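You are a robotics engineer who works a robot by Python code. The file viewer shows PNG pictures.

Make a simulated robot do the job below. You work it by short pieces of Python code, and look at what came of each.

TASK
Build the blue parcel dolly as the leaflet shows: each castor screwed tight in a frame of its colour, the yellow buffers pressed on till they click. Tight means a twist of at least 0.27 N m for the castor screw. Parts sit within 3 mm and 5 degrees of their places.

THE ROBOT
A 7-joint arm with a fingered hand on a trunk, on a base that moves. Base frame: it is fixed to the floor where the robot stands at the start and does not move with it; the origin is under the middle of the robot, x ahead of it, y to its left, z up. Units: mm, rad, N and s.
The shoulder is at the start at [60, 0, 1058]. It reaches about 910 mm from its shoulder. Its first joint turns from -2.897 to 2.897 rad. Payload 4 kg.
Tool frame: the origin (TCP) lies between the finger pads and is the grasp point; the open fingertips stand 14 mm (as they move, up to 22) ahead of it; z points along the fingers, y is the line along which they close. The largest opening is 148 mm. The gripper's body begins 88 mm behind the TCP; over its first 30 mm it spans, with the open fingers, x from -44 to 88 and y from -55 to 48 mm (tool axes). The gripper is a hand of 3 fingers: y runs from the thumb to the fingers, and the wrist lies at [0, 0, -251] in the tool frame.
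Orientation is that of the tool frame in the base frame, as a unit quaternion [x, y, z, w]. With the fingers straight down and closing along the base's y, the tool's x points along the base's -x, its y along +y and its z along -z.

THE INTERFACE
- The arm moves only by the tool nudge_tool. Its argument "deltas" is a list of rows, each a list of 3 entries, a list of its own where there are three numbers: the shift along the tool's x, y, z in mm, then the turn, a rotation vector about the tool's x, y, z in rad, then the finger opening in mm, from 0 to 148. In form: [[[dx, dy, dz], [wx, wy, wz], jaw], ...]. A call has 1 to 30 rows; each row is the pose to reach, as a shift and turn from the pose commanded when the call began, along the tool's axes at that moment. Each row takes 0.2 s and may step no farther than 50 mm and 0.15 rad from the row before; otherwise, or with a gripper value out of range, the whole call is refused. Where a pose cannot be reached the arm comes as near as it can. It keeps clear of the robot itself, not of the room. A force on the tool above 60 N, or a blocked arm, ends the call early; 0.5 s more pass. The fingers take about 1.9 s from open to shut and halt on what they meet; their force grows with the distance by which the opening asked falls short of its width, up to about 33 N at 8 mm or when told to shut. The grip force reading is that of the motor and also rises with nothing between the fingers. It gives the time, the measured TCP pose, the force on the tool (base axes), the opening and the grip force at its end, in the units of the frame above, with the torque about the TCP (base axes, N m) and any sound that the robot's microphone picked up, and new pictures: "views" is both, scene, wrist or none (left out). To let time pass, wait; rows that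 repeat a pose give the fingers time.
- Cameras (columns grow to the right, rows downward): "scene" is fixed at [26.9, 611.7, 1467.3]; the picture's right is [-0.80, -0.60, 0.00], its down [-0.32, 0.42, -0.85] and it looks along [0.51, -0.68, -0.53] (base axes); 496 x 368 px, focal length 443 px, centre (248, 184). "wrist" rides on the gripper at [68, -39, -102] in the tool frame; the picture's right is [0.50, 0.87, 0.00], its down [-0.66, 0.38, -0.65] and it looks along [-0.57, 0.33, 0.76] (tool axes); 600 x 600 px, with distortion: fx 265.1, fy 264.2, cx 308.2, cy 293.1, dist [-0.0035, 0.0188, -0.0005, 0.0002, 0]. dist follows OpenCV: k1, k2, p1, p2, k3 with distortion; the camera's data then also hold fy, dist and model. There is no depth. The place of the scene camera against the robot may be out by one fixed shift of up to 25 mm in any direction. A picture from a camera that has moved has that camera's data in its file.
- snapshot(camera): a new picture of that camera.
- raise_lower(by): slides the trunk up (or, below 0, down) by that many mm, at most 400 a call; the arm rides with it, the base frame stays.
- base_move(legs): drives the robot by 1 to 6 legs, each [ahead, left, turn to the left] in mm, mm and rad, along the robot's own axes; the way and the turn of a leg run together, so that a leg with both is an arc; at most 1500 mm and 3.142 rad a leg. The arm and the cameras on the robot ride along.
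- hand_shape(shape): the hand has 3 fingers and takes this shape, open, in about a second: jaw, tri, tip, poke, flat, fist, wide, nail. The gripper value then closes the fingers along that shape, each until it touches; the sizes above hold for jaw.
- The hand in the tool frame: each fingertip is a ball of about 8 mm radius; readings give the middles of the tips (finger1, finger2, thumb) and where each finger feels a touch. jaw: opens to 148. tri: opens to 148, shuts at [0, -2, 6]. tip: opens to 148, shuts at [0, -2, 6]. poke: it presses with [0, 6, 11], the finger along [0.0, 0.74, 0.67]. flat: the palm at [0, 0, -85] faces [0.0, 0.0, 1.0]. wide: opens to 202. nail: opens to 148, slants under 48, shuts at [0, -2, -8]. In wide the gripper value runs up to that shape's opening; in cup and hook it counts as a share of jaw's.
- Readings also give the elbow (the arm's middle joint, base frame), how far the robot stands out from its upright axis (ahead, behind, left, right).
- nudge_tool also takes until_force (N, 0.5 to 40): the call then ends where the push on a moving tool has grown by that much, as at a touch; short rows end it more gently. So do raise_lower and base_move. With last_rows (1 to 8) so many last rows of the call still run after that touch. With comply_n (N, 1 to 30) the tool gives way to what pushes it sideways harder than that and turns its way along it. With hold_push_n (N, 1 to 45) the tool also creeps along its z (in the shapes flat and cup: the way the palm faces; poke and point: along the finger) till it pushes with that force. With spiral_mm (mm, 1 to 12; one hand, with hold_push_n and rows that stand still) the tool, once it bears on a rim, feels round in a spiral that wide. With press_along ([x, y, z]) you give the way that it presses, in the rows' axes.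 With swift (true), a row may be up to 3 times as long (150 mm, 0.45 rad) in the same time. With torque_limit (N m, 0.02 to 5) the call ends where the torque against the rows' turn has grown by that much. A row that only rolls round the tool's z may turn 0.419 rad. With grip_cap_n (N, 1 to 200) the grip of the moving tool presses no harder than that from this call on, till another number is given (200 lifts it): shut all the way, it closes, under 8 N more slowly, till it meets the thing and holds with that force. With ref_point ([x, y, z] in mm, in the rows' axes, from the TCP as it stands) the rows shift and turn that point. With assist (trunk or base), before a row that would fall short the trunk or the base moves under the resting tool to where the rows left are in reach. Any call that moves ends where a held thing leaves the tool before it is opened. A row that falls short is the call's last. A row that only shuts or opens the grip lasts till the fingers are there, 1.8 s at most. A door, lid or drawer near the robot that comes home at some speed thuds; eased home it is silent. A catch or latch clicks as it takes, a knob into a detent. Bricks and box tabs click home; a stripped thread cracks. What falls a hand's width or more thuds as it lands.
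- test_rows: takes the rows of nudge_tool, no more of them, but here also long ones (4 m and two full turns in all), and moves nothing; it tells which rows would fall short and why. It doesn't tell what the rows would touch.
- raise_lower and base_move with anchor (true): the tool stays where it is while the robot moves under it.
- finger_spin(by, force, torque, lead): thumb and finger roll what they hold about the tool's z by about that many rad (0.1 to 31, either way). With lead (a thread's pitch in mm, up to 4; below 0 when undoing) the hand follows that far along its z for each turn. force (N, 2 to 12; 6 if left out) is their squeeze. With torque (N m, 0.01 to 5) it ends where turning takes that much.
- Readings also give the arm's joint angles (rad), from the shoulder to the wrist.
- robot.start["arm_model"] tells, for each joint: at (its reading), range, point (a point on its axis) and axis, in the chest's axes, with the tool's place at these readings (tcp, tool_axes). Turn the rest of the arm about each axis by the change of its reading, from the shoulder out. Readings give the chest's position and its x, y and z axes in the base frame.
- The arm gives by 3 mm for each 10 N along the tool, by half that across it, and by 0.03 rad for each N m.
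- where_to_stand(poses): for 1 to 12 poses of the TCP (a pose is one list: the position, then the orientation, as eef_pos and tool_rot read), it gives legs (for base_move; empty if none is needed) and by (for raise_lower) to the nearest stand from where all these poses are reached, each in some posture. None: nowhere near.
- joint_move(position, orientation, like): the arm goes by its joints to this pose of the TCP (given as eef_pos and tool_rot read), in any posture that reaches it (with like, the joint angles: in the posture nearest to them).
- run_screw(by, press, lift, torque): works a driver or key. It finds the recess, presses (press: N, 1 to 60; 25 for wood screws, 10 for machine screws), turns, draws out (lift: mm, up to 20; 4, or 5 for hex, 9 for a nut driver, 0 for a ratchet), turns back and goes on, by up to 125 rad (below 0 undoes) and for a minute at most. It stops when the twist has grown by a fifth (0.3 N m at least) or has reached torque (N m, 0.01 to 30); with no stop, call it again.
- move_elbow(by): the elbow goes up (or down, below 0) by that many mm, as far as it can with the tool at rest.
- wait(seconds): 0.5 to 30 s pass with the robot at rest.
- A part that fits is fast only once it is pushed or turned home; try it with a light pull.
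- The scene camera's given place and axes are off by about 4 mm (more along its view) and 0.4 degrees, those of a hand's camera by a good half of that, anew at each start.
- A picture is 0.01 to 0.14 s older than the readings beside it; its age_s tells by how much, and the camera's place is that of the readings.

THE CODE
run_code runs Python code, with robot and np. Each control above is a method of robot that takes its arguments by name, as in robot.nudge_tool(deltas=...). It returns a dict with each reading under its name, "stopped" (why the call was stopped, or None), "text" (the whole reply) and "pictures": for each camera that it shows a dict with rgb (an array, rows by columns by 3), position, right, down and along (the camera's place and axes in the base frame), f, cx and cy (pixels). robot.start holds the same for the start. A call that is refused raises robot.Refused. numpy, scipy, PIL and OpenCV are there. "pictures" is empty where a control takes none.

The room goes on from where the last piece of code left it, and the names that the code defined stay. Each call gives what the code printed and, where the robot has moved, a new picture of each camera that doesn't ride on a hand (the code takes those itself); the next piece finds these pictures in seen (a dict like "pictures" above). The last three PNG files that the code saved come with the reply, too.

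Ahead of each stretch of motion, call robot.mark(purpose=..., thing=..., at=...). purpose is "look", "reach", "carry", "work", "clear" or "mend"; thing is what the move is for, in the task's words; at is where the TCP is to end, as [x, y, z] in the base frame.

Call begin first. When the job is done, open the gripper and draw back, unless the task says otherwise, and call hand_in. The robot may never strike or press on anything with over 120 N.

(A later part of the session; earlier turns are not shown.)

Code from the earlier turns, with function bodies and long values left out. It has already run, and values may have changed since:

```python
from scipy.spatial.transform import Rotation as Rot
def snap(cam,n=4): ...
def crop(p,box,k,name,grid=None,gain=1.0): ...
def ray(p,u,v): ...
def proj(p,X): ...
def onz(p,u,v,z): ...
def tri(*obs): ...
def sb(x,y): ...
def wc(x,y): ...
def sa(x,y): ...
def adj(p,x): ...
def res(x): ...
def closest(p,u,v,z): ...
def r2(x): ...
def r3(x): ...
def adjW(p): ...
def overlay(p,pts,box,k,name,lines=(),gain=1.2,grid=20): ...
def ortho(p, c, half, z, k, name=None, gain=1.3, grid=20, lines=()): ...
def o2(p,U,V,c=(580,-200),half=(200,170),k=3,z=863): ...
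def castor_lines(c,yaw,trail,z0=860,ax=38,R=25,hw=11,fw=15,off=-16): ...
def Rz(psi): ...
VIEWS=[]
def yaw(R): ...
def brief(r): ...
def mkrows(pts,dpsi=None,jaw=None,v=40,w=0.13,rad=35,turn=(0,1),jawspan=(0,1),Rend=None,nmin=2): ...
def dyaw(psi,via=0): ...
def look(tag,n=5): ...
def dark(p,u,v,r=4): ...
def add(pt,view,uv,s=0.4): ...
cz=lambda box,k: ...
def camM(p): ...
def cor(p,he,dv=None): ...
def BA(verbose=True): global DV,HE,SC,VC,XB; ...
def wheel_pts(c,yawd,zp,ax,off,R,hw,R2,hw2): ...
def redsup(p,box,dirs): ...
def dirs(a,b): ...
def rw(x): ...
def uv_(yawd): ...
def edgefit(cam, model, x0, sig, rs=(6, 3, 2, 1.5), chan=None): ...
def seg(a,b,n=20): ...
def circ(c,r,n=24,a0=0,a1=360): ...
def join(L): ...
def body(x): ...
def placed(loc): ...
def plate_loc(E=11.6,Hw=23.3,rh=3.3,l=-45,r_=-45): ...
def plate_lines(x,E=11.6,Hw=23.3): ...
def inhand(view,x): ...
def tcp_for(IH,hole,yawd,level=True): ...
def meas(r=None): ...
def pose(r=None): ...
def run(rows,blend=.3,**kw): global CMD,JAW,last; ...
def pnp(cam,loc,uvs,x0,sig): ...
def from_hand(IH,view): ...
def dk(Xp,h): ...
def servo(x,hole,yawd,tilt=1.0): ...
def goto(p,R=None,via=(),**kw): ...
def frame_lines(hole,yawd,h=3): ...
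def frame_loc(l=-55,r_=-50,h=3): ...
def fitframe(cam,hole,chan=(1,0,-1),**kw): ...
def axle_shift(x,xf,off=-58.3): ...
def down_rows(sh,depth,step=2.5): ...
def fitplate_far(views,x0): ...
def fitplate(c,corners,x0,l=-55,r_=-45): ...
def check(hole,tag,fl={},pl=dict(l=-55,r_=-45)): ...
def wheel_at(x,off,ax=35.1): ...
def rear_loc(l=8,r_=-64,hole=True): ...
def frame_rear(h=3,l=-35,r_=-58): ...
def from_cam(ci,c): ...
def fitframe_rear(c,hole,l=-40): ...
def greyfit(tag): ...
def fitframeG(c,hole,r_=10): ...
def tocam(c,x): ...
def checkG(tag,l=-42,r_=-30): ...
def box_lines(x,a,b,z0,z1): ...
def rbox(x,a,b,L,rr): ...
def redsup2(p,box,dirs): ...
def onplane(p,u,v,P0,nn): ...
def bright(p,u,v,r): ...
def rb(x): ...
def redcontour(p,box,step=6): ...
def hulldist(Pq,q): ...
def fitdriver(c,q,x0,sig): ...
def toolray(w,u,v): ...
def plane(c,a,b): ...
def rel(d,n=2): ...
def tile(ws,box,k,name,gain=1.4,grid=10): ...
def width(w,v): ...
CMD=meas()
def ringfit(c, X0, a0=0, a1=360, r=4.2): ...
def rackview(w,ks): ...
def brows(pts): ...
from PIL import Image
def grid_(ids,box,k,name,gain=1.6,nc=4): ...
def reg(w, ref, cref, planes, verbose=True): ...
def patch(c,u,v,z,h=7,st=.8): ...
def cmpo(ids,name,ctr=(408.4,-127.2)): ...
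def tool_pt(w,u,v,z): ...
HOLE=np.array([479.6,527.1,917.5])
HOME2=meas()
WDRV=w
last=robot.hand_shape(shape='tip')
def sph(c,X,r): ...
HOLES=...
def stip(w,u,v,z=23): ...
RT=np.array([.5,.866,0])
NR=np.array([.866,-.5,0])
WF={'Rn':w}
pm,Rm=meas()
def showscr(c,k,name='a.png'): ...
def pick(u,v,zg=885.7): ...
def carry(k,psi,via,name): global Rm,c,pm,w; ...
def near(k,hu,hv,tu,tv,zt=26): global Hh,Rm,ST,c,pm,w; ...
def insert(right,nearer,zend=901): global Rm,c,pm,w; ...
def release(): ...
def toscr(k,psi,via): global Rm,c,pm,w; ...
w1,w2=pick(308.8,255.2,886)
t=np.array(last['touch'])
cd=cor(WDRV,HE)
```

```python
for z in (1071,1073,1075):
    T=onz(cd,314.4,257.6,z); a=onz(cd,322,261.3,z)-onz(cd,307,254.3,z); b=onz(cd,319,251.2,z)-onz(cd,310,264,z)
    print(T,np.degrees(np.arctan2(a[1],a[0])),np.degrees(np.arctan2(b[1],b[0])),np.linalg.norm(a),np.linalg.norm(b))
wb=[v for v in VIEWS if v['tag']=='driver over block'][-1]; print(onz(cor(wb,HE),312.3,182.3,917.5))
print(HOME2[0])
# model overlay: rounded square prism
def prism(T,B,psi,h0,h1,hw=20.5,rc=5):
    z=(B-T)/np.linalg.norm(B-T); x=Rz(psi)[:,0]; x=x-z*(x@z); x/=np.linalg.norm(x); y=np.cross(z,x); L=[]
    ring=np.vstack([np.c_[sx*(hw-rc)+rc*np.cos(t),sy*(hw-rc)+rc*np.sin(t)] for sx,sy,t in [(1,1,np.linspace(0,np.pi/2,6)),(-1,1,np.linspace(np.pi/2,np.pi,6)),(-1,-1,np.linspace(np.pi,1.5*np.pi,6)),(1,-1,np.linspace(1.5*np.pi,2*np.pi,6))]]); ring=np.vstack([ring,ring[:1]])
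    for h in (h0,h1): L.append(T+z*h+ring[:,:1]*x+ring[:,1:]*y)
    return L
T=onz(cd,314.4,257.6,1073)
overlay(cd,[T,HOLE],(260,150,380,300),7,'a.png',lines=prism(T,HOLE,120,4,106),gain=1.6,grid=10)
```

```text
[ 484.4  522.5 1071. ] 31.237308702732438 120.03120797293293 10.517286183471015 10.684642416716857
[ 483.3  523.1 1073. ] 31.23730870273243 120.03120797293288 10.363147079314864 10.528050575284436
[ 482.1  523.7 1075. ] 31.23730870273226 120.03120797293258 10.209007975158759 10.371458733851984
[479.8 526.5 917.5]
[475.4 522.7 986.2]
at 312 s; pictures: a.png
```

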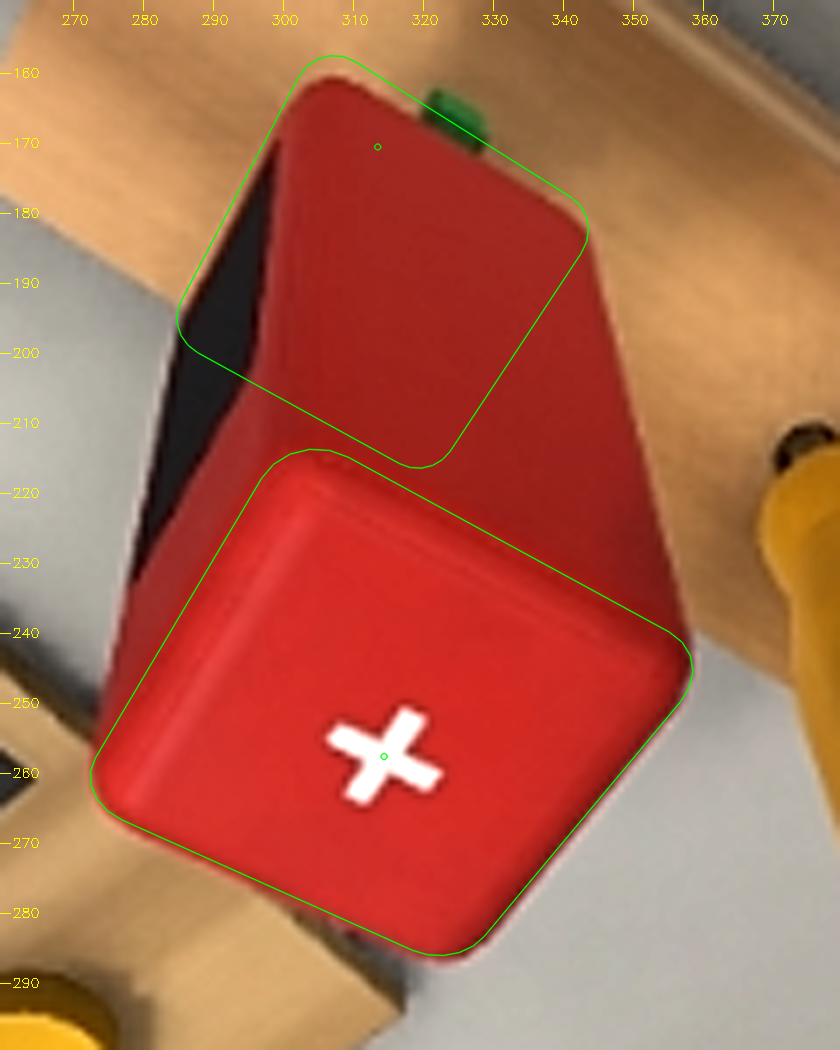

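```python
def Raxis(psi,zdir):
    z=np.array(zdir,float); z/=np.linalg.norm(z); x=Rz(psi)[:,0]; x=x-z*(x@z); x/=np.linalg.norm(x); return np.c_[x,np.cross(z,x),z]
HOLE=np.array([479.7,526.8,917.5]); T=np.array([484,523,1073.]); R=Raxis(120.5,HOLE-T)
p=T-R[:,2]*32
robot.mark(purpose='reach',thing='electric driver',at=(T+R[:,2]*86).tolist())
rows=goto(p,R,via=[(515,153,985),(490,380,1112)],v=46,rad=70,jaw=120,jawspan=(.35,1),turn=(.2,.9))
t=robot.test_rows(deltas=rows); print(len(rows),t['text']); assert t['text'].startswith('every')
run(rows,grip_cap_n=200)
last=robot.hand_shape(shape='jaw'); JAW=148; brief(last)
w=look('driver pre2',6); c=cor(w,HE); pm,Rm=meas()
overlay(c,[T,HOLE],(245,150,375,300),7,'a.png',lines=prism(T,HOLE,120.5,4,104),gain=1.6,grid=10)
```

```text
17 every row is in reach
fingertips at the last pose, as now bent (base frame): [[483.0, 541.0, 1101.0], [500.0, 514.0, 1099.0], [467.0, 513.0, 1100.0]]
dev [-1.3  0.6 -0.4] [-0.3  0.1  0.1]
pos [ 483.6  522.8 1104.6] yaw 120.6 tilt [-1.7  1.1] F [-0.1, 0.6, 1.1] T [0.03, -0.01, 0.0] open 109.1 gf 0.0 stop None
   q [-0.635, 0.841, 0.471, 0.84, -0.309, 1.52, 0.442] tips [[55.3, 33.1, 6.3], [-56.9, 32.1, 6.5], [0.3, -66.0, 5.6]]
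   > joints allow a turn about the tool's z of: [2.793, -3.665]
pos [ 483.8  522.8 1104.7] yaw 120.7 tilt [-1.8  1.3] F [-0.2, 0.3, 0.3] T [0.0, 0.0, 0.03] open 146.8 gf 0.0 stop None
   q [-0.634, 0.84, 0.471, 0.841, -0.307, 1.518, 0.44] tips [[71.3, 41.0, 6.4], [-71.1, 41.3, 6.0], [-0.2, -82.1, 6.4]]
at 317 s; pictures: scene, a.png
```

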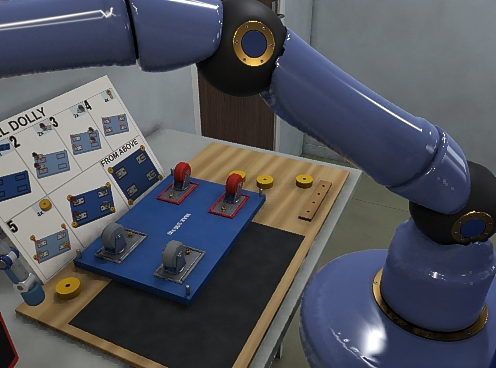

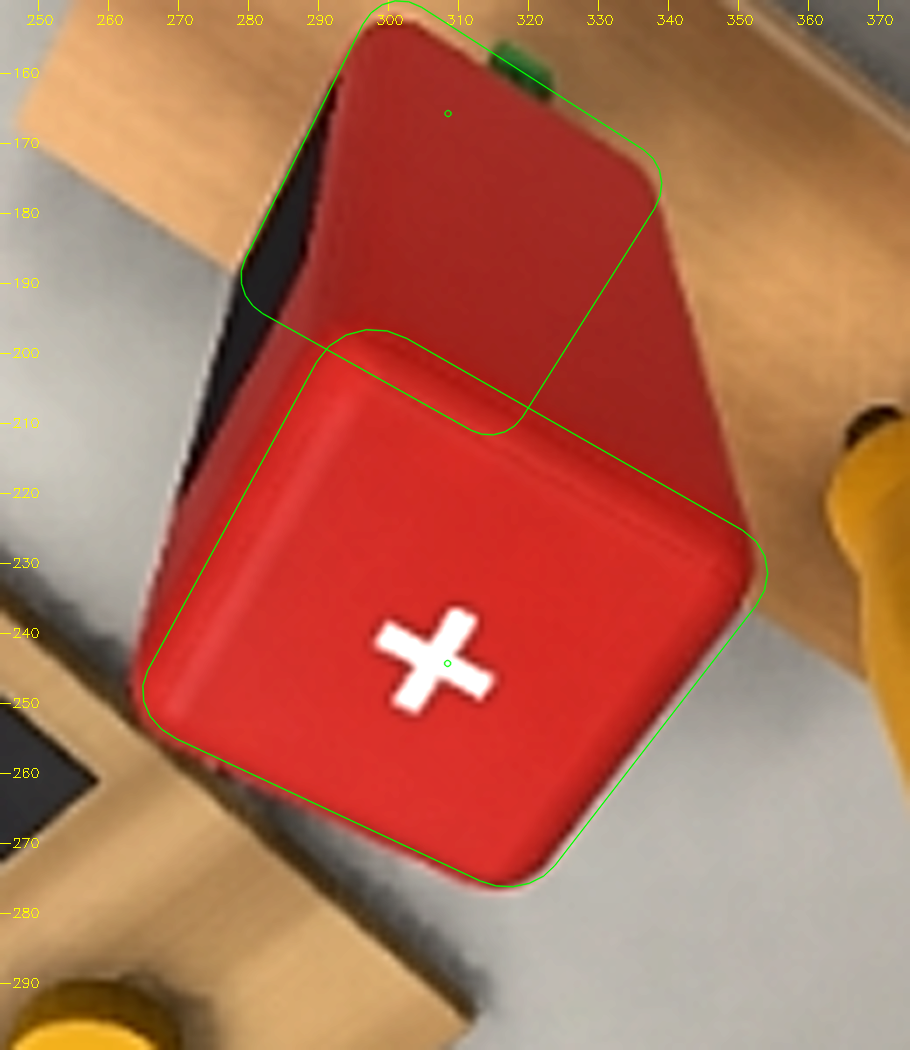

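```python
tp=tool_pt(w,306.5,243.9,31.7); print(tp)
dx,dy=tp[0],tp[1]
rows=[[[dx*a,dy*a,z],[0,0,0],j] for a,z,j in [(.3,8,133),(.7,26,118),(1,50,103),(1,74,88),(1,94,74),(1,106,64),(1,110,62)]]
run(rows)
rows=[[[0,0,z],[0,0,0],62] for z in (1.5,3,4.5,6,7.2,8.4,9.6,10.8,12)]
run(rows,until_force=2.5)
w=look('driver palm2',5)
Image.fromarray(np.hstack([w['rgb'],VIEWS[40]['rgb']])).save('w.png')
```

```text
[ 2.3 -0.1 31.7]
dev [-0.  -0.   0.1] [-0.3  0.  -0. ]
pos [480.1 526.8 995.1] yaw 120.5 tilt [-1.6  1.1] F [0.4, -0.9, 0.3] T [0.0, -0.03, -0.05] open 61.9 gf 0.1 stop None
   q [-0.6, 0.911, 0.482, 1.077, -0.36, 1.236, 0.496] tips [[29.5, 17.1, 4.9], [-28.7, 15.5, 5.2], [0.2, -41.2, 5.2]]
   > touch: [-, [-21.5, 16.4, 5.1], -]
   > joints allow a turn about the tool's z of: [2.793, -3.84]
pos [479.8 526.8 987.1] yaw 120.8 tilt [-1.6  1.2] F [0.2, 0.7, 2.1] T [-0.03, -0.03, 0.0] open 61.0 gf 0.1 stop stopped in row 9: the force on the tool changed by as much as was asked; the commanded pose now lies on the row's line, as far along as the tool got
   q [-0.602, 0.918, 0.478, 1.087, -0.361, 1.218, 0.501] tips [[34.0, 19.8, 6.2], [-33.2, 19.2, 6.0], [-0.3, -38.8, 6.1]]
   > joints allow a turn about the tool's z of: [2.793, -3.84]
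   > stopped in row 9: the force on the tool changed by as much as was asked; the commanded pose now lies on the row's line, as far along as the tool got
at 321 s; pictures: scene, w.png
```

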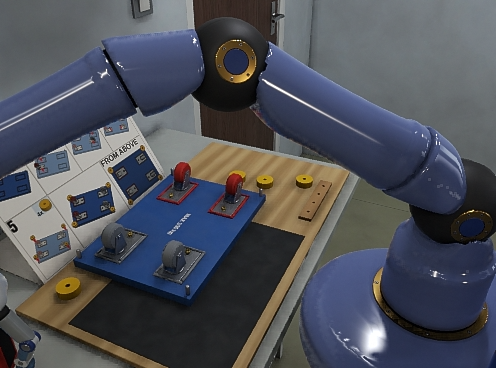

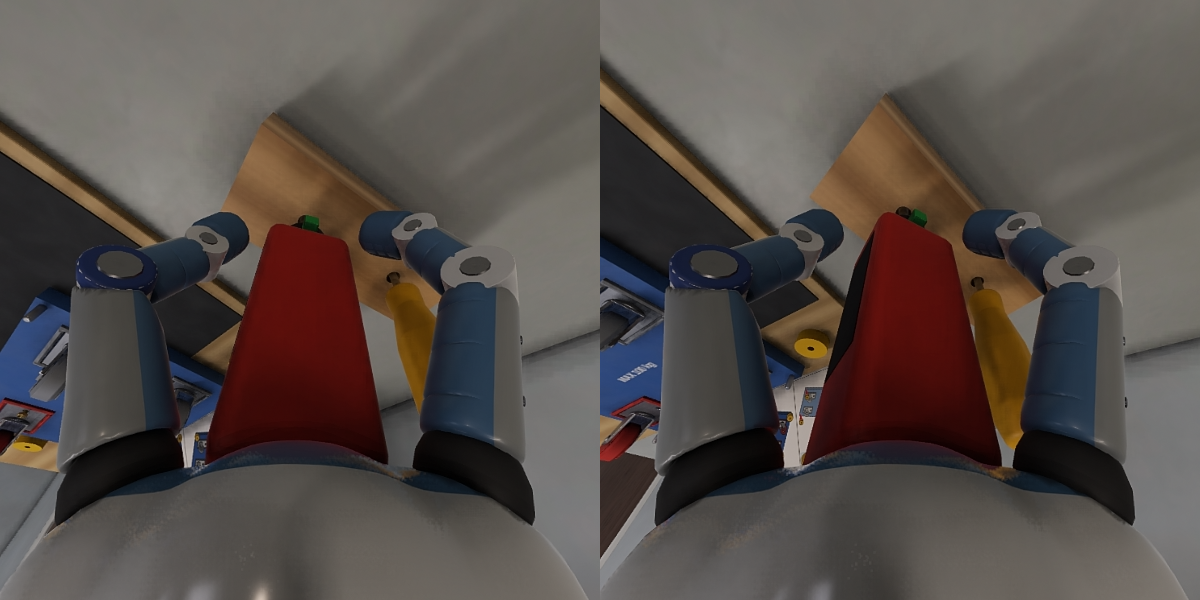

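```python
a=tool_pt(w,340,235.5,19)-tool_pt(w,280,224.5,19); print('near face normal at',np.degrees(np.arctan2(a[1],a[0]))-90)
run([[[0,0,0],[0,0,0],0]]*3,grip_cap_n=200)
w=look('driver held2',5)
Image.fromarray(np.hstack([w['rgb'],VIEWS[42]['rgb']])).save('w.png')
```

```text
near face normal at -18.577503989659775
dev [-0.3 -0.1 -1.2] [-0.   0.  -0.1]
pos [479.5 526.7 985.9] yaw 120.7 tilt [-1.6  1.2] F [0.4, -1.5, 0.4] T [-0.08, 0.01, -0.06] open 43.3 gf 33.0 stop None
   q [-0.604, 0.92, 0.478, 1.086, -0.361, 1.22, 0.501] tips [[25.8, 15.7, 5.3], [-24.3, 13.7, 5.1], [-0.8, -26.1, 4.7]]
   > mean force: [-0.34, 0.15, 0.71]
   > touch: [[22.6, 13.3, 5.2], [-20.3, 12.2, 5.8], [0.6, -22.2, 5.1]]
   > joints allow a turn about the tool's z of: [2.793, -3.84]
at 323 s; pictures: scene, w.png
```

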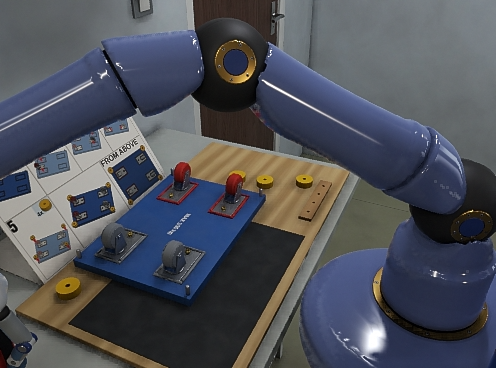

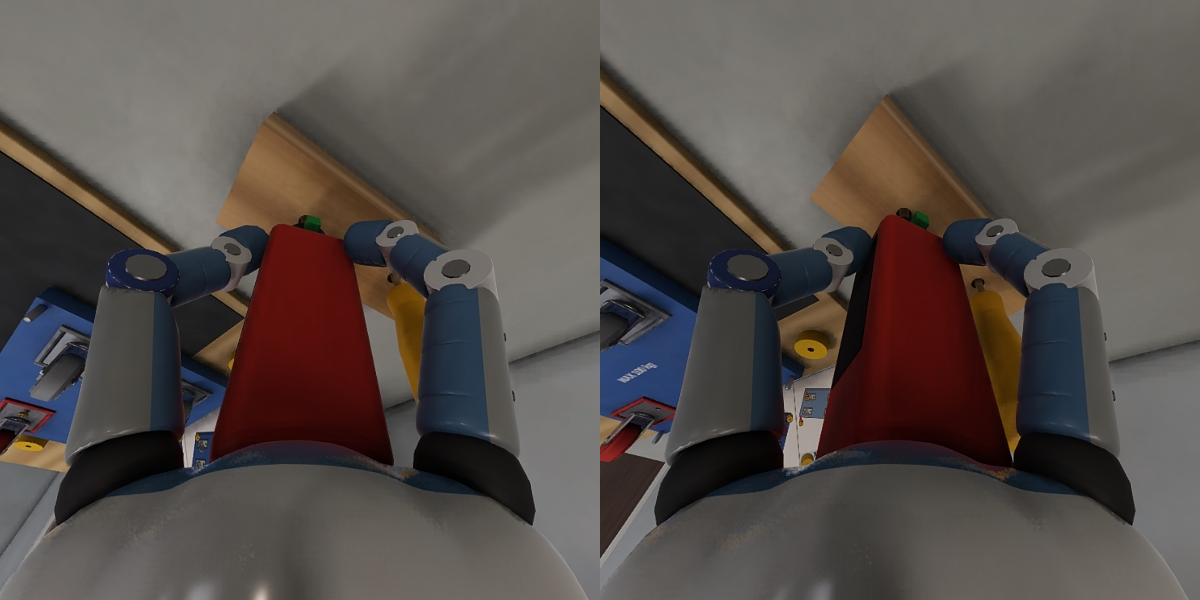

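```python
HOME3=meas()
for k,uv in [('Rn',(302.8,245.3)),('Rf',(305.3,248)),('Gf',(299.5,243.5)),('Gn',(304.7,246.5))]:
    print(k,onz(cor(WF[k],HE),*uv,890))
HOLES['Rn'][:2]=(551.2,1.2); HOLES['Rf'][:2]=(682.8,32.6); HOLES['Gf'][:2]=(646.3,186.6); HOLES['Gn'][:2]=(515.2,153.9)
R=Rz(130); p=HOLES['Gn']+[0,0,7+10+134.5]
robot.mark(purpose='carry',thing='electric driver to the near grey castor screw',at=p.tolist())
run([[[0,0,-z],[0,0,0],0] for z in (6,20,40,60,76)])
w=look('driver lifted2',4); crop(w,(280,155,330,215),10,'b.png',10,1.5)
rows=goto(p,R,via=[(484,500,1112),(512,160,1112)],v=42,rad=60,turn=(.1,.8))
t=robot.test_rows(deltas=rows); print(len(rows),t['text']); assert t['text'].startswith('every')
run(rows)
w=look('Gn drv hover',8); c=cor(w,HE); pm,Rm=meas()
crop(w,(280,160,330,210),16,'a.png',5,1.8)
```

```text
Rn [551.4   0.6 890. ]
Rf [684.2  31.4 890. ]
Gf [646.3 185.6 890. ]
Gn [515.5 154.2 890. ]
dev [-0.  -0.3  1. ] [0.1 0.1 0. ]
pos [ 481.8  524.9 1063.7] yaw 120.8 tilt [-1.7  1.2] F [0.8, 0.0, -3.7] T [0.03, 0.01, 0.0] open 43.0 gf 32.8 stop None
   q [-0.614, 0.857, 0.489, 0.956, -0.328, 1.4, 0.469] tips [[25.8, 15.7, 5.3], [-24.3, 13.7, 5.1], [-0.8, -26.1, 4.7]]
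   > touch: [[23.1, 13.5, 4.7], [-21.6, 13.1, 5.5], [1.3, -22.2, 4.7]]
   > joints allow a turn about the tool's z of: [2.793, -3.665]
15 every row is in reach
fingertips at the last pose, as now bent (base frame): [[508.0, 183.0, 1028.0], [540.0, 144.0, 1028.0], [493.0, 137.0, 1028.0]]
dev [-2.4 -1.1  0.2] [ 0.4  0.1 -0.2]
pos [ 512.8  152.8 1034.7] yaw 129.8 tilt [-0.1  0.4] F [-0.4, -0.4, -2.7] T [-0.01, -0.01, 0.01] open 43.0 gf 32.9 stop None
   q [0.204, 0.368, 0.457, 1.857, -0.185, 0.96, -0.361] tips [[26.3, 15.1, 4.8], [-25.3, 15.0, 4.4], [-0.8, -26.1, 4.7]]
   > touch: [[23.2, 12.8, 4.8], [-19.3, 13.1, 5.2], [1.7, -21.7, 5.0]]
   > joints allow a turn about the tool's z of: [3.665, -3.316]
at 328 s; pictures: scene, b.png, a.png
```

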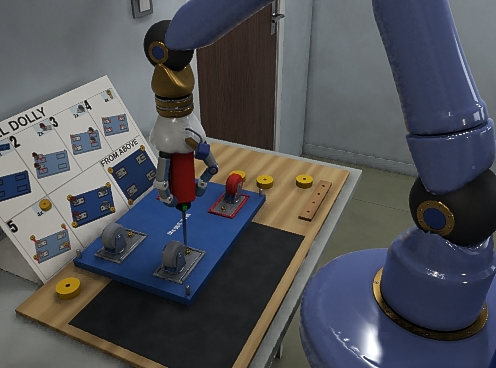

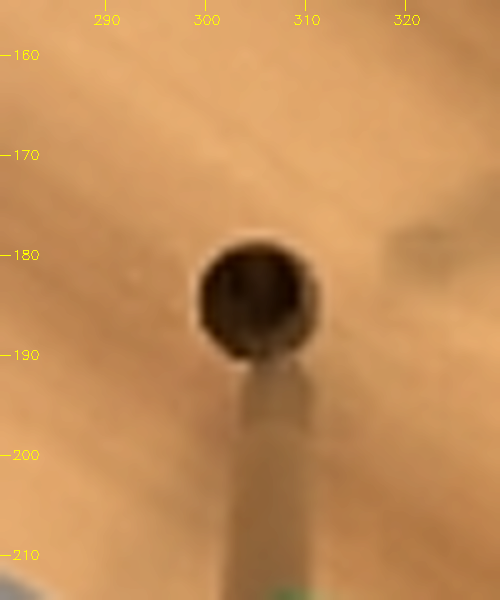

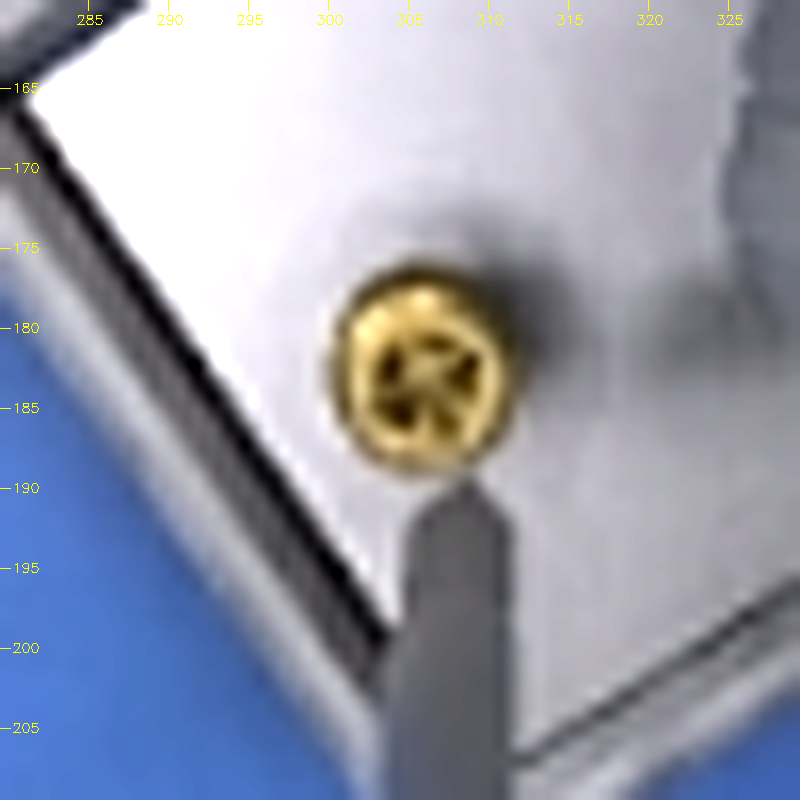

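```python
def bit(w,u,v):  # u,v: top of the bit's outline
    return tool_pt(w,u,v+.9,131.)
def aim(hu,hv,tu,tv,gap=2.0,psi=None,level=True,zh=890):
    global w,c,pm,Rm,BT,HD
    c=cor(w,HE); pm,Rm=meas(); BT=bit(w,tu,tv); HD=onz(c,hu,hv,zh)
    R=Rz(psi or yaw(Rm))
    if level:
        ax=BT-np.array([-.5,.5,-86]); ax/=np.linalg.norm(ax); k=np.cross(ax,[0,0,1]); R=R@Rot.from_rotvec(k).as_matrix()
    else: R=Rm
    p=HD+[0,0,3.5+gap]-R@BT; print('bit',BT,'head',HD,'move',p-pm)
    dp=Rm.T@(p-pm); dr=Rot.from_matrix(Rm.T@R).as_rotvec()
    run([[[float(x) for x in dp*np.array([a,a,b])],[float(x) for x in dr*a],0] for a,b in [(.6,.3),(1,.7),(1,1)]])
    w=look('aimed',8); c=cor(w,HE); pm,Rm=meas()
    crop(w,(285,168,330,208),18,'a.png',5,1.7)
robot.mark(purpose='carry',thing='electric driver onto the near grey castor screw',at=[515,154,1026])
aim(306,183.3,308.2,189.3,psi=130)
```

```text
bit [ -1.5   3.5 131. ] head [514.6 155.2 890. ] move [-0.1  2.  -8.2]
dev [-1.1 -0.2 -1.1] [ 0.3 -0.1 -0. ]
pos [ 513.3  155.4 1025.3] yaw 130.1 tilt [-0.7 -0.3] F [0.3, -0.1, -2.8] T [0.0, 0.01, -0.02] open 42.8 gf 33.3 stop None
   q [0.185, 0.387, 0.45, 1.857, -0.206, 0.956, -0.344] tips [[26.3, 15.1, 4.8], [-25.3, 15.0, 4.4], [-0.8, -26.1, 4.7]]
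   > touch: [[22.7, 13.6, 4.5], [-20.5, 13.0, 5.0], [1.1, -21.5, 5.7]]
   > joints allow a turn about the tool's z of: [3.665, -3.316]
at 328 s; pictures: scene, a.png
```

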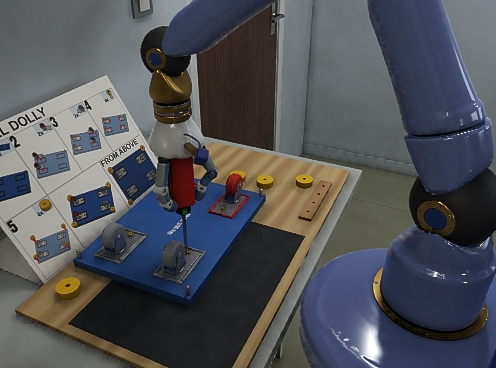

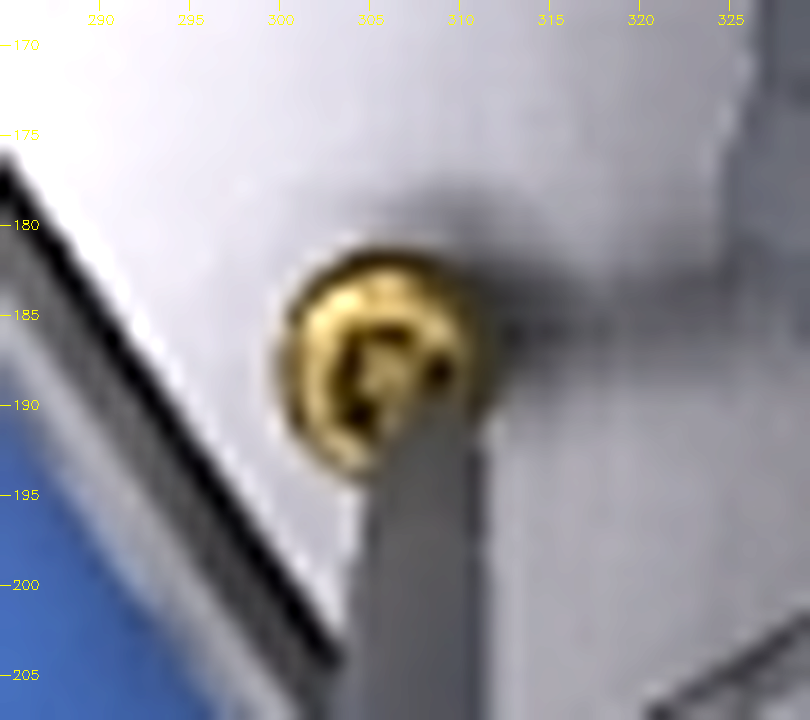

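```python
def trim(hu,hv,tu,tv,down=0,zh=890):
    global w,c,pm,Rm,BT
    c=cor(w,HE); pm,Rm=meas(); BT=bit(w,tu,tv); d=onz(c,hu,hv,zh)-(pm+Rm@BT); print('off',d)
    run(brows([(d[0],d[1],-down)]))
    w=look('trimmed',8); c=cor(w,HE); pm,Rm=meas()
    crop(w,(285,168,330,208),18,'a.png',5,1.7)
trim(306,188.4,308.4,189.3,.5)
```

```text
off [-0.1 -2.  -4.3]
dev [-0.2  0.5 -1.2] [ 0.2 -0.1 -0. ]
pos [ 513.8  154.  1024.4] yaw 130.1 tilt [-0.7 -0.3] F [-0.1, 1.0, -3.7] T [0.0, 0.02, 0.0] open 42.8 gf 33.5 stop None
   q [0.187, 0.389, 0.45, 1.859, -0.208, 0.951, -0.346] tips [[26.3, 15.1, 4.8], [-23.4, 14.8, 4.7], [-0.8, -26.1, 4.7]]
   > touch: [[23.2, 13.1, 4.5], [-20.6, 15.3, 5.5], [1.4, -21.8, 5.4]]
   > joints allow a turn about the tool's z of: [3.665, -3.316]
at 329 s; pictures: scene, a.png
```

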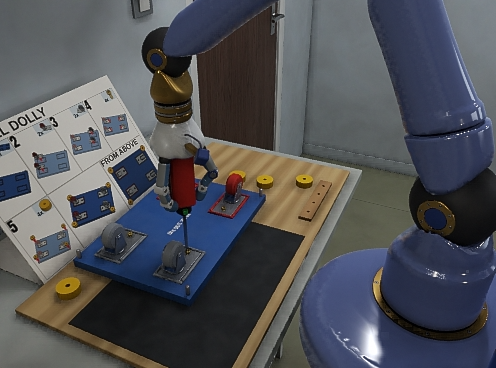

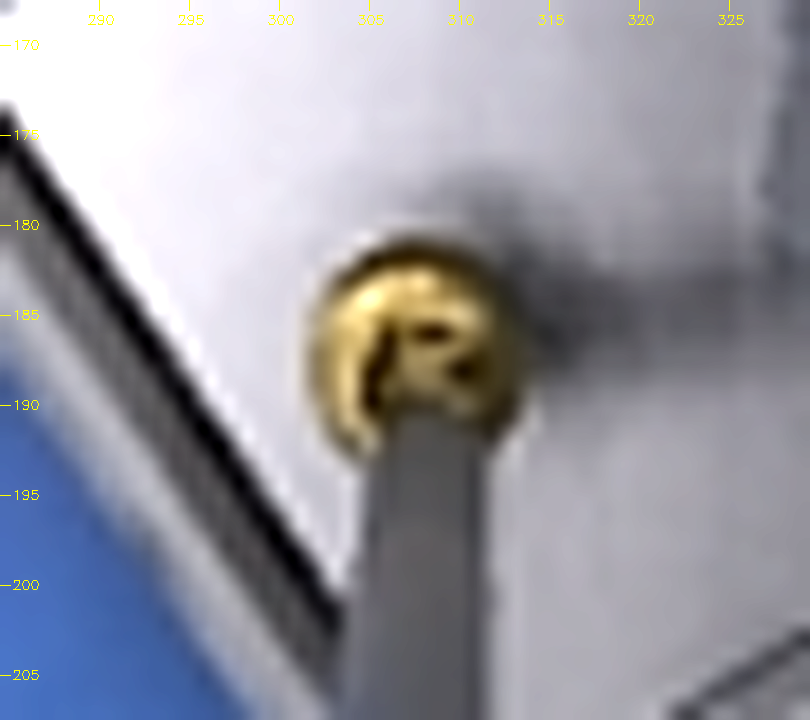

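```python
robot.mark(purpose='work',thing='castor screw of the near grey castor',at=[pm[0],pm[1],1015])
d=-.4*RT+.5*NR
LOG=[]
r=run([[[float(d[0]),float(d[1]),0],[0,0,0],0]]*10,hold_push_n=15); LOG.append(r); print(r['clock'])
for i in range(2):
    if 'sound' in r['text'] or abs(r['wrist_torque'][2])>.25: break
    r=run([[[0,0,0],[0,0,0],0]]*7,hold_push_n=15); LOG.append(r); print(r['clock'])
wp=look('Gn pressed',1)
run([[[0,0,-2.5],[0,0,0],0],[[0,0,-4.5],[0,0,0],0]])
w=look('Gn eased',8); c=cor(w,HE); pm,Rm=meas()
tile([wp,w],(285,168,330,208),14,'a.png',1.7,5)
Image.fromarray(w['rgb']).save('w.png')
```

```text
pos [ 512.3  154.  1019.6] yaw 130.2 tilt [-0.7 -0.4] F [-1.1, 0.2, 10.0] T [0.08, 0.14, 0.02] open 42.7 gf 33.2 stop None
   q [0.185, 0.396, 0.447, 1.868, -0.213, 0.935, -0.344] tips [[26.3, 15.1, 4.8], [-23.4, 14.8, 4.7], [-0.8, -26.1, 4.7]]
   > mean force: [-1.01, -0.22, 10.3]
   > touch: [[22.8, 12.9, 5.1], [-20.2, 13.5, 4.9], [1.3, -22.6, 5.7]]
   > joints allow a turn about the tool's z of: [4.363, -3.316]
331.2
pos [ 512.3  153.8 1016.5] yaw 130.5 tilt [-0.5 -0.6] F [0.1, -1.0, 9.8] T [-0.11, -0.05, 0.35] open 43.0 gf 33.2 stop None
   q [0.182, 0.4, 0.443, 1.871, -0.22, 0.929, -0.342] tips [[28.7, 14.1, 5.4], [-21.3, 15.8, 4.4], [-0.8, -26.1, 4.7]]
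   > mean force: [-0.86, -0.26, 10.12]
   > touch: [[24.4, 12.3, 6.0], [-17.5, 15.0, 5.3], [0.9, -21.6, 5.9]]
   > joints allow a turn about the tool's z of: [4.363, -3.316]
333.1
dev [-0.8 -0.2 -3.8] [ 0.4 -0.  -0.2]
pos [ 511.5  153.6 1017.2] yaw 130.3 tilt [-0.5 -0.3] F [0.7, -0.1, 0.8] T [0.04, -0.08, 0.0] open 43.4 gf 32.9 stop None
   q [0.187, 0.394, 0.447, 1.874, -0.211, 0.929, -0.347] tips [[27.3, 15.3, 4.8], [-22.6, 15.1, 4.9], [-0.1, -25.3, 5.0]]
   > touch: [[24.9, 13.8, 5.2], [-18.7, 14.1, 4.5], [1.0, -20.4, 5.5]]
   > joints allow a turn about the tool's z of: [4.363, -3.316]
at 334 s; pictures: scene, a.png, w.png
```

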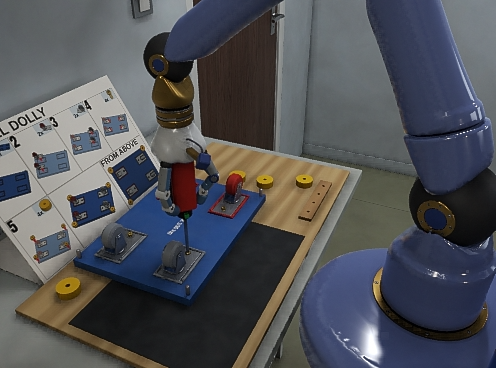

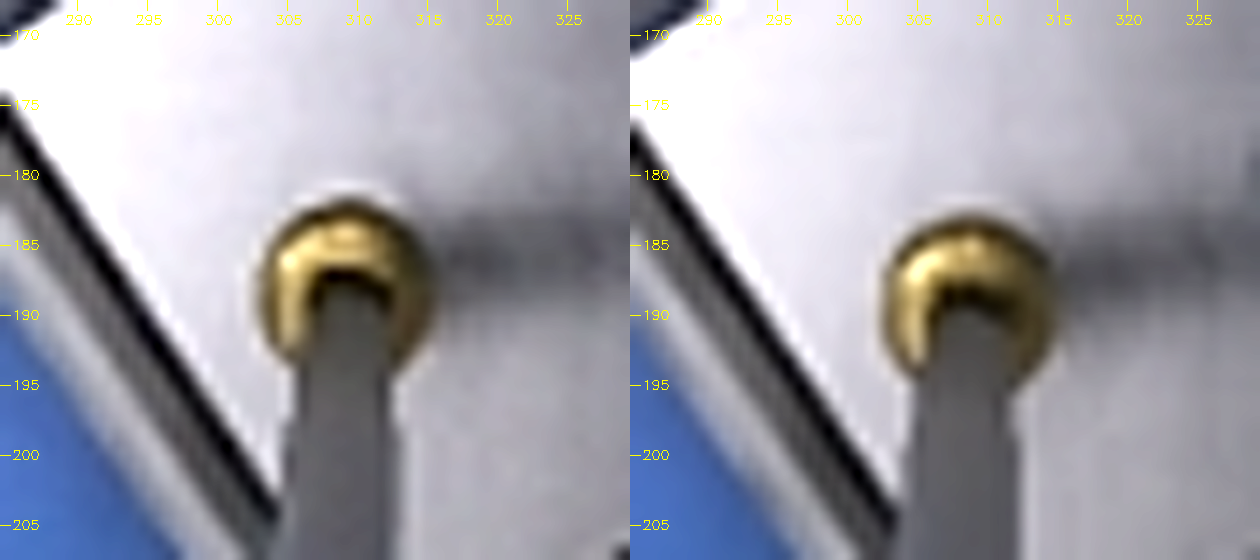

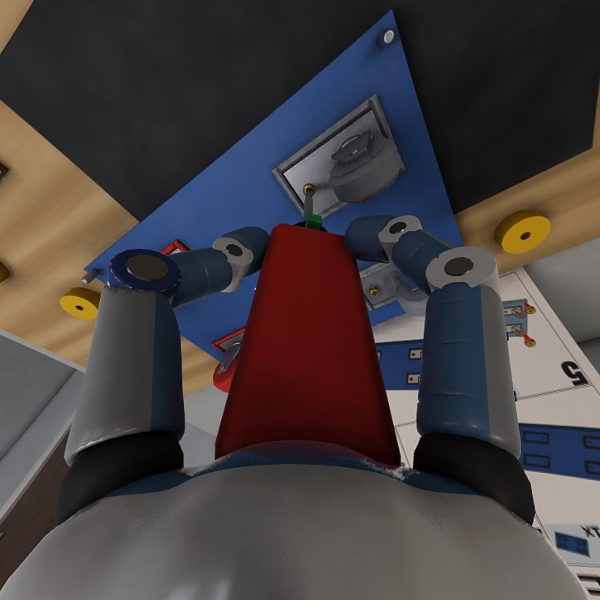

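```python
print(LOG[-1]['text']); print(LOG[-1].keys())
s=snap('scene',16)
tile([s],(100,220,215,290),11,'s.png',1.6,10)
```

```text
clock: 333.1
eef_pos: [512.3, 153.8, 1016.5]
tool_rot: [0.419, 0.908, -0.007, -0.002]
wrist_force: [0.1, -1.0, 9.8]
mean force: [-0.86, -0.26, 10.12]
wrist_torque: [-0.11, -0.05, 0.35]
opening: 43.0
grasp_force: 33.2
shape: jaw
fingertips: [[28.7, 14.1, 5.4], [-21.3, 15.8, 4.4], [-0.8, -26.1, 4.7]]
touch: [[24.4, 12.3, 6.0], [-17.5, 15.0, 5.3], [0.9, -21.6, 5.9]]
joint angles: [0.182, 0.4, 0.443, 1.871, -0.22, 0.929, -0.342]
elbow: [251.7, 65.4, 1438.3]
joints allow a turn about the tool's z of: [4.363, -3.316]
trunk travel left (down, up): [-574.0, 16.0]
robot x, y, heading: [31.2, 82.1, -0.002]
stands out: [550.0, 315.0, 320.0, 319.0]
chest position: [28.9, 79.1, 1138.1]
chest axes: [[1.0, -0.0016, 0.0005], [0.0016, 1.0, 0.0001], [-0.0005, -0.0001, 1.0]]
dict_keys(['stopped', 'text', 'clock', 'eef_pos', 'tool_rot', 'wrist_force', 'mean force', 'wrist_torque', 'opening', 'grasp_force', 'shape', 'fingertips', 'touch', 'joint angles', 'elbow', "joints allow a turn about the tool's z of", 'trunk travel left (down, up)', 'robot x, y, heading', 'stands out', 'chest position', 'chest axes', 'pictures'])
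at 334 s; pictures: s.png
```

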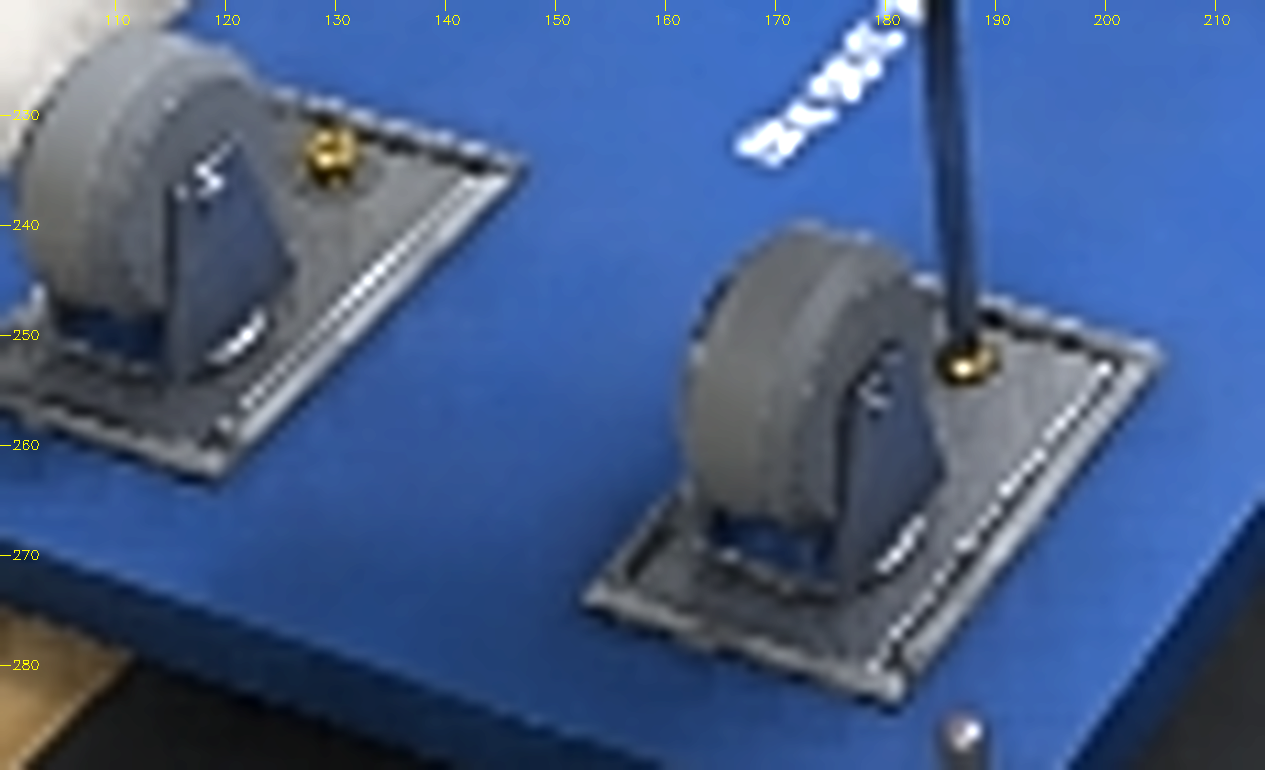

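```python
def toscrew(k,name,via_z=1045,psi=130,via=None):
    global w,c,pm,Rm
    pm,Rm=meas(); R=Rz(psi); ax=BT-np.array([-.5,.5,-86]); ax/=np.linalg.norm(ax); R=R@Rot.from_rotvec(np.cross(ax,[0,0,1])).as_matrix()
    p=np.r_[HOLES[k][:2],890+3.5+4]-R@BT
    robot.mark(purpose='carry',thing='electric driver to the screw of the '+name,at=p.tolist())
    rows=goto(p,R,via=[(pm[0],pm[1],via_z)]+(via or [])+[(p[0],p[1],via_z)],v=30,rad=14,nmin=6)
    t=robot.test_rows(deltas=rows); print(len(rows),t['text']); assert t['text'].startswith('every')
    print([np.round(r[0],0).tolist() for r in rows])
    run(rows)
    w=look(k+' drv hover',8); c=cor(w,HE); pm,Rm=meas()
    crop(w,(285,168,330,208),18,'a.png',5,1.7)
BT=tool_pt(w,308.6,190.3,131)
toscrew('Gf','far grey castor')
```

```text
8 every row is in reach
fingertips at the last pose, as now bent (base frame): [[638.0, 216.0, 1020.0], [670.0, 176.0, 1019.0], [625.0, 168.0, 1020.0]]
[[0.0, -0.0, -7.0], [-3.0, 6.0, -24.0], [-16.0, 31.0, -26.0], [-29.0, 57.0, -26.0], [-42.0, 82.0, -26.0], [-54.0, 107.0, -26.0], [-61.0, 121.0, -17.0], [-61.0, 121.0, -10.0]]
dev [ 0.8 -1.5 -3.2] [-0.1  0.1 -0.2]
pos [ 644.8  184.  1025.3] yaw 129.8 tilt [-1.  -0.4] F [0.9, -0.1, -2.5] T [-0.02, -0.02, 0.0] open 42.9 gf 32.8 stop None
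   q [0.03, 0.771, 0.391, 1.21, -0.29, 1.232, -0.335] tips [[29.3, 13.7, 5.3], [-23.1, 15.6, 3.8], [-0.1, -25.3, 5.0]]
   > touch: [[25.1, 12.2, 5.9], [-19.2, 14.4, 5.0], [0.7, -20.6, 5.3]]
   > joints allow a turn about the tool's z of: [3.84, -2.967]
at 336 s; pictures: scene, a.png
```

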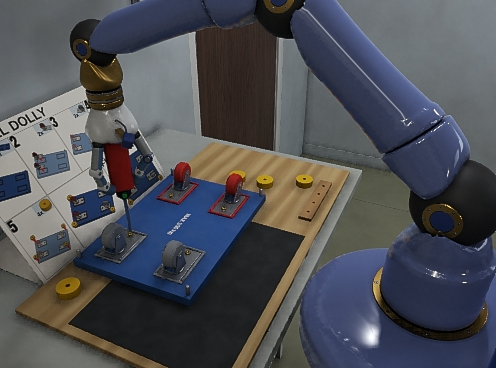

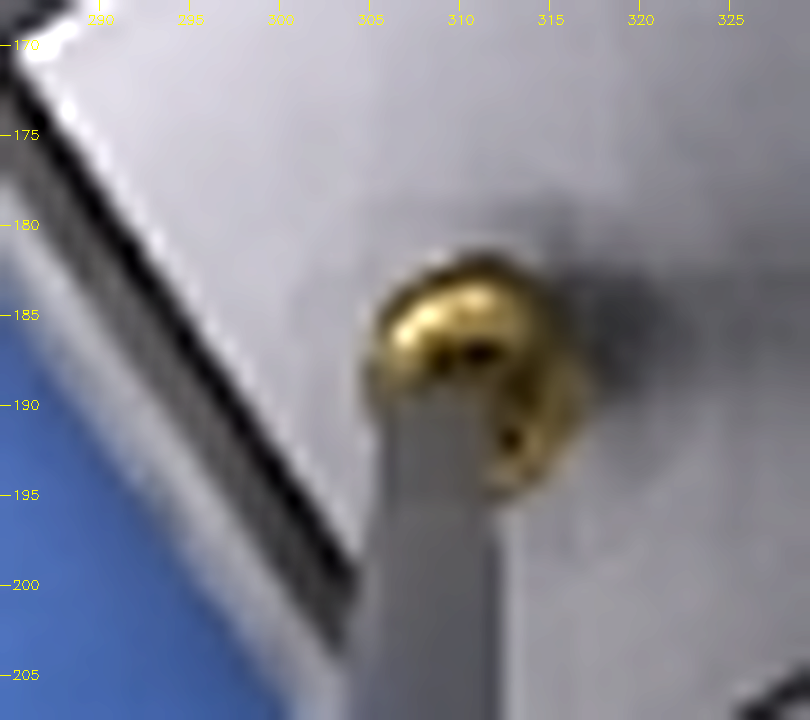

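```python
trim(310.8,189.4,308.9,188.9,0)
```

```text
off [ 0.9  2.4 -4.2]
dev [-0.6  0.3 -1.9] [-0.1 -0.  -0.3]
pos [ 644.5  187.8 1025.7] yaw 129.7 tilt [-0.9 -0.5] F [0.5, -0.4, -4.4] T [0.02, 0.0, 0.02] open 43.0 gf 32.8 stop None
   q [0.024, 0.777, 0.391, 1.201, -0.291, 1.234, -0.332] tips [[29.3, 13.7, 5.3], [-22.7, 16.4, 5.4], [-0.1, -25.3, 5.0]]
   > touch: [[24.8, 12.3, 5.8], [-18.3, 13.5, 4.9], [-0.3, -20.5, 5.1]]
   > joints allow a turn about the tool's z of: [3.665, -2.967]
at 337 s; pictures: scene, a.png
```

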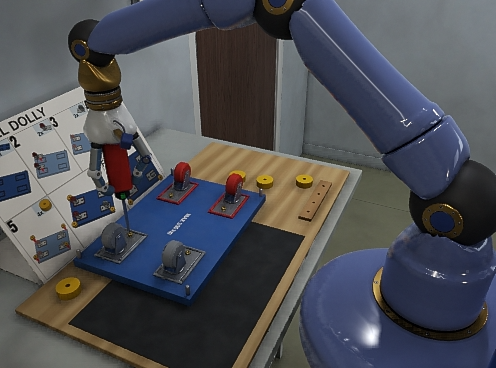

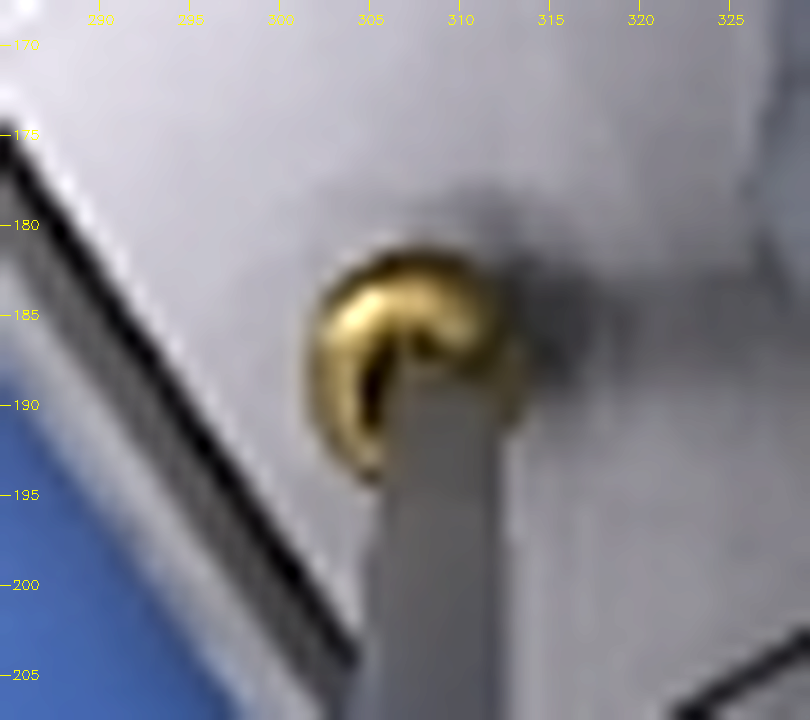

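```python
def drive(k,name,right,nearer,first=13):
    global w,c,pm,Rm
    robot.mark(purpose='work',thing='castor screw of the '+name,at=[pm[0],pm[1],1016])
    d=right*RT+nearer*NR; out=[]
    def short(rows,**kw):
        global last,CMD
        last=robot.nudge_tool(deltas=rows,**kw); CMD=meas(); LOG.append(last)
        print(last['clock'],last['eef_pos'],'F',last.get('mean force'),'T',last['wrist_torque'],last['fingertips'],[l for l in last['text'].split('\n') if 'sound' in l or 'stop' in l or 'heard' in l]); return last
    r=short([[[float(d[0]),float(d[1]),0],[0,0,0],0]]*first,hold_push_n=15)
    n=int(r['wrist_torque'][2]>.27)
    for i in range(5):
        if n>=2: break
        r=short([[[0,0,0],[0,0,0],0]]*(3 if n else 4),hold_push_n=15); n+=int(r['wrist_torque'][2]>.27)
    run([[[0,0,-3.5],[0,0,0],0],[[0,0,-6],[0,0,0],0]])
    w=look(k+' eased',8); c=cor(w,HE); pm,Rm=meas()
    crop(w,(285,168,330,208),14,'a.png',5,1.7)
drive('Gf','far grey castor',-1.0,0)
```

```text
339.7 [644.2, 185.4, 1016.9] F [0.39, -0.91, 9.65] T [-0.12, -0.08, 0.02] [[29.3, 13.7, 5.3], [-22.4, 16.1, 4.0], [-0.1, -25.3, 5.0]] []
340.7 [646.4, 186.7, 1016.6] F [0.63, -1.25, 11.51] T [-0.08, -0.06, 0.13] [[31.4, 12.8, 5.3], [-21.6, 16.9, 4.4], [-0.1, -25.3, 5.0]] []
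341.8 [644.7, 185.7, 1017.9] F [0.34, -0.84, 12.21] T [-0.06, -0.06, -0.02] [[31.4, 12.8, 5.3], [-21.6, 16.9, 4.4], [-0.1, -25.3, 5.0]] []
342.9 [644.8, 185.5, 1016.6] F [0.1, -0.93, 11.58] T [-0.17, -0.2, 0.38] [[31.1, 12.3, 6.8], [-20.3, 17.3, 3.5], [-0.1, -25.3, 5.0]] []
343.7 [644.6, 185.8, 1016.6] F [0.57, -0.32, 11.03] T [-0.07, -0.09, 0.2] [[31.1, 12.3, 6.8], [-20.1, 16.0, 4.5], [-0.1, -25.3, 5.0]] []
344.7 [644.5, 185.5, 1016.6] F [0.7, -0.88, 11.9] T [-0.19, -0.15, 0.49] [[32.1, 11.5, 6.0], [-20.1, 16.0, 4.5], [-0.1, -25.3, 5.0]] []
dev [ 0.7  0.8 -3.2] [-0.   0.3 -0.3]
pos [ 645.3  186.4 1019.4] yaw 129.7 tilt [-1.  -0.5] F [0.5, -0.3, 1.8] T [-0.04, -0.09, 0.01] open 42.9 gf 33.0 stop None
   q [0.024, 0.784, 0.387, 1.211, -0.291, 1.22, -0.33] tips [[32.1, 11.5, 6.0], [-20.1, 16.0, 4.5], [-0.1, -25.3, 5.0]]
   > touch: [[28.1, 11.9, 5.9], [-15.7, 13.9, 4.7], [2.5, -21.1, 5.6]]
   > joints allow a turn about the tool's z of: [3.84, -2.967]
at 346 s; pictures: scene, a.png
```

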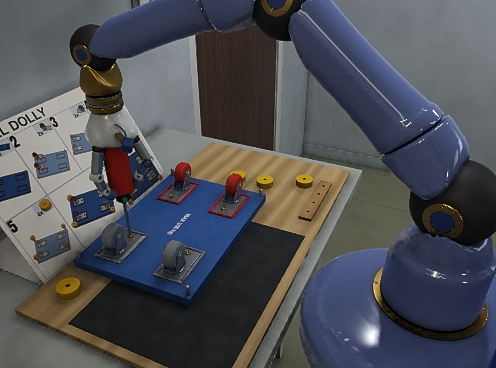

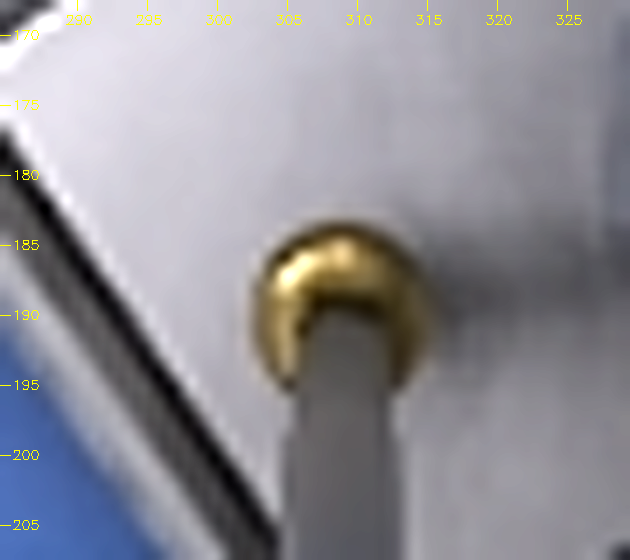

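```python
wA=[v for v in VIEWS if v['tag']=='Gn drv hover'][-1]
Image.fromarray(np.hstack([crop(x,(190,170,430,480),3,'/tmp/t.jpg',20,1.9) for x in (wA,w)])).save('a.png')
s=snap('scene',12); crop(s,(60,110,170,265),6,'s.png',10,1.5)
```

```text
at 346 s; pictures: a.png, s.png
```

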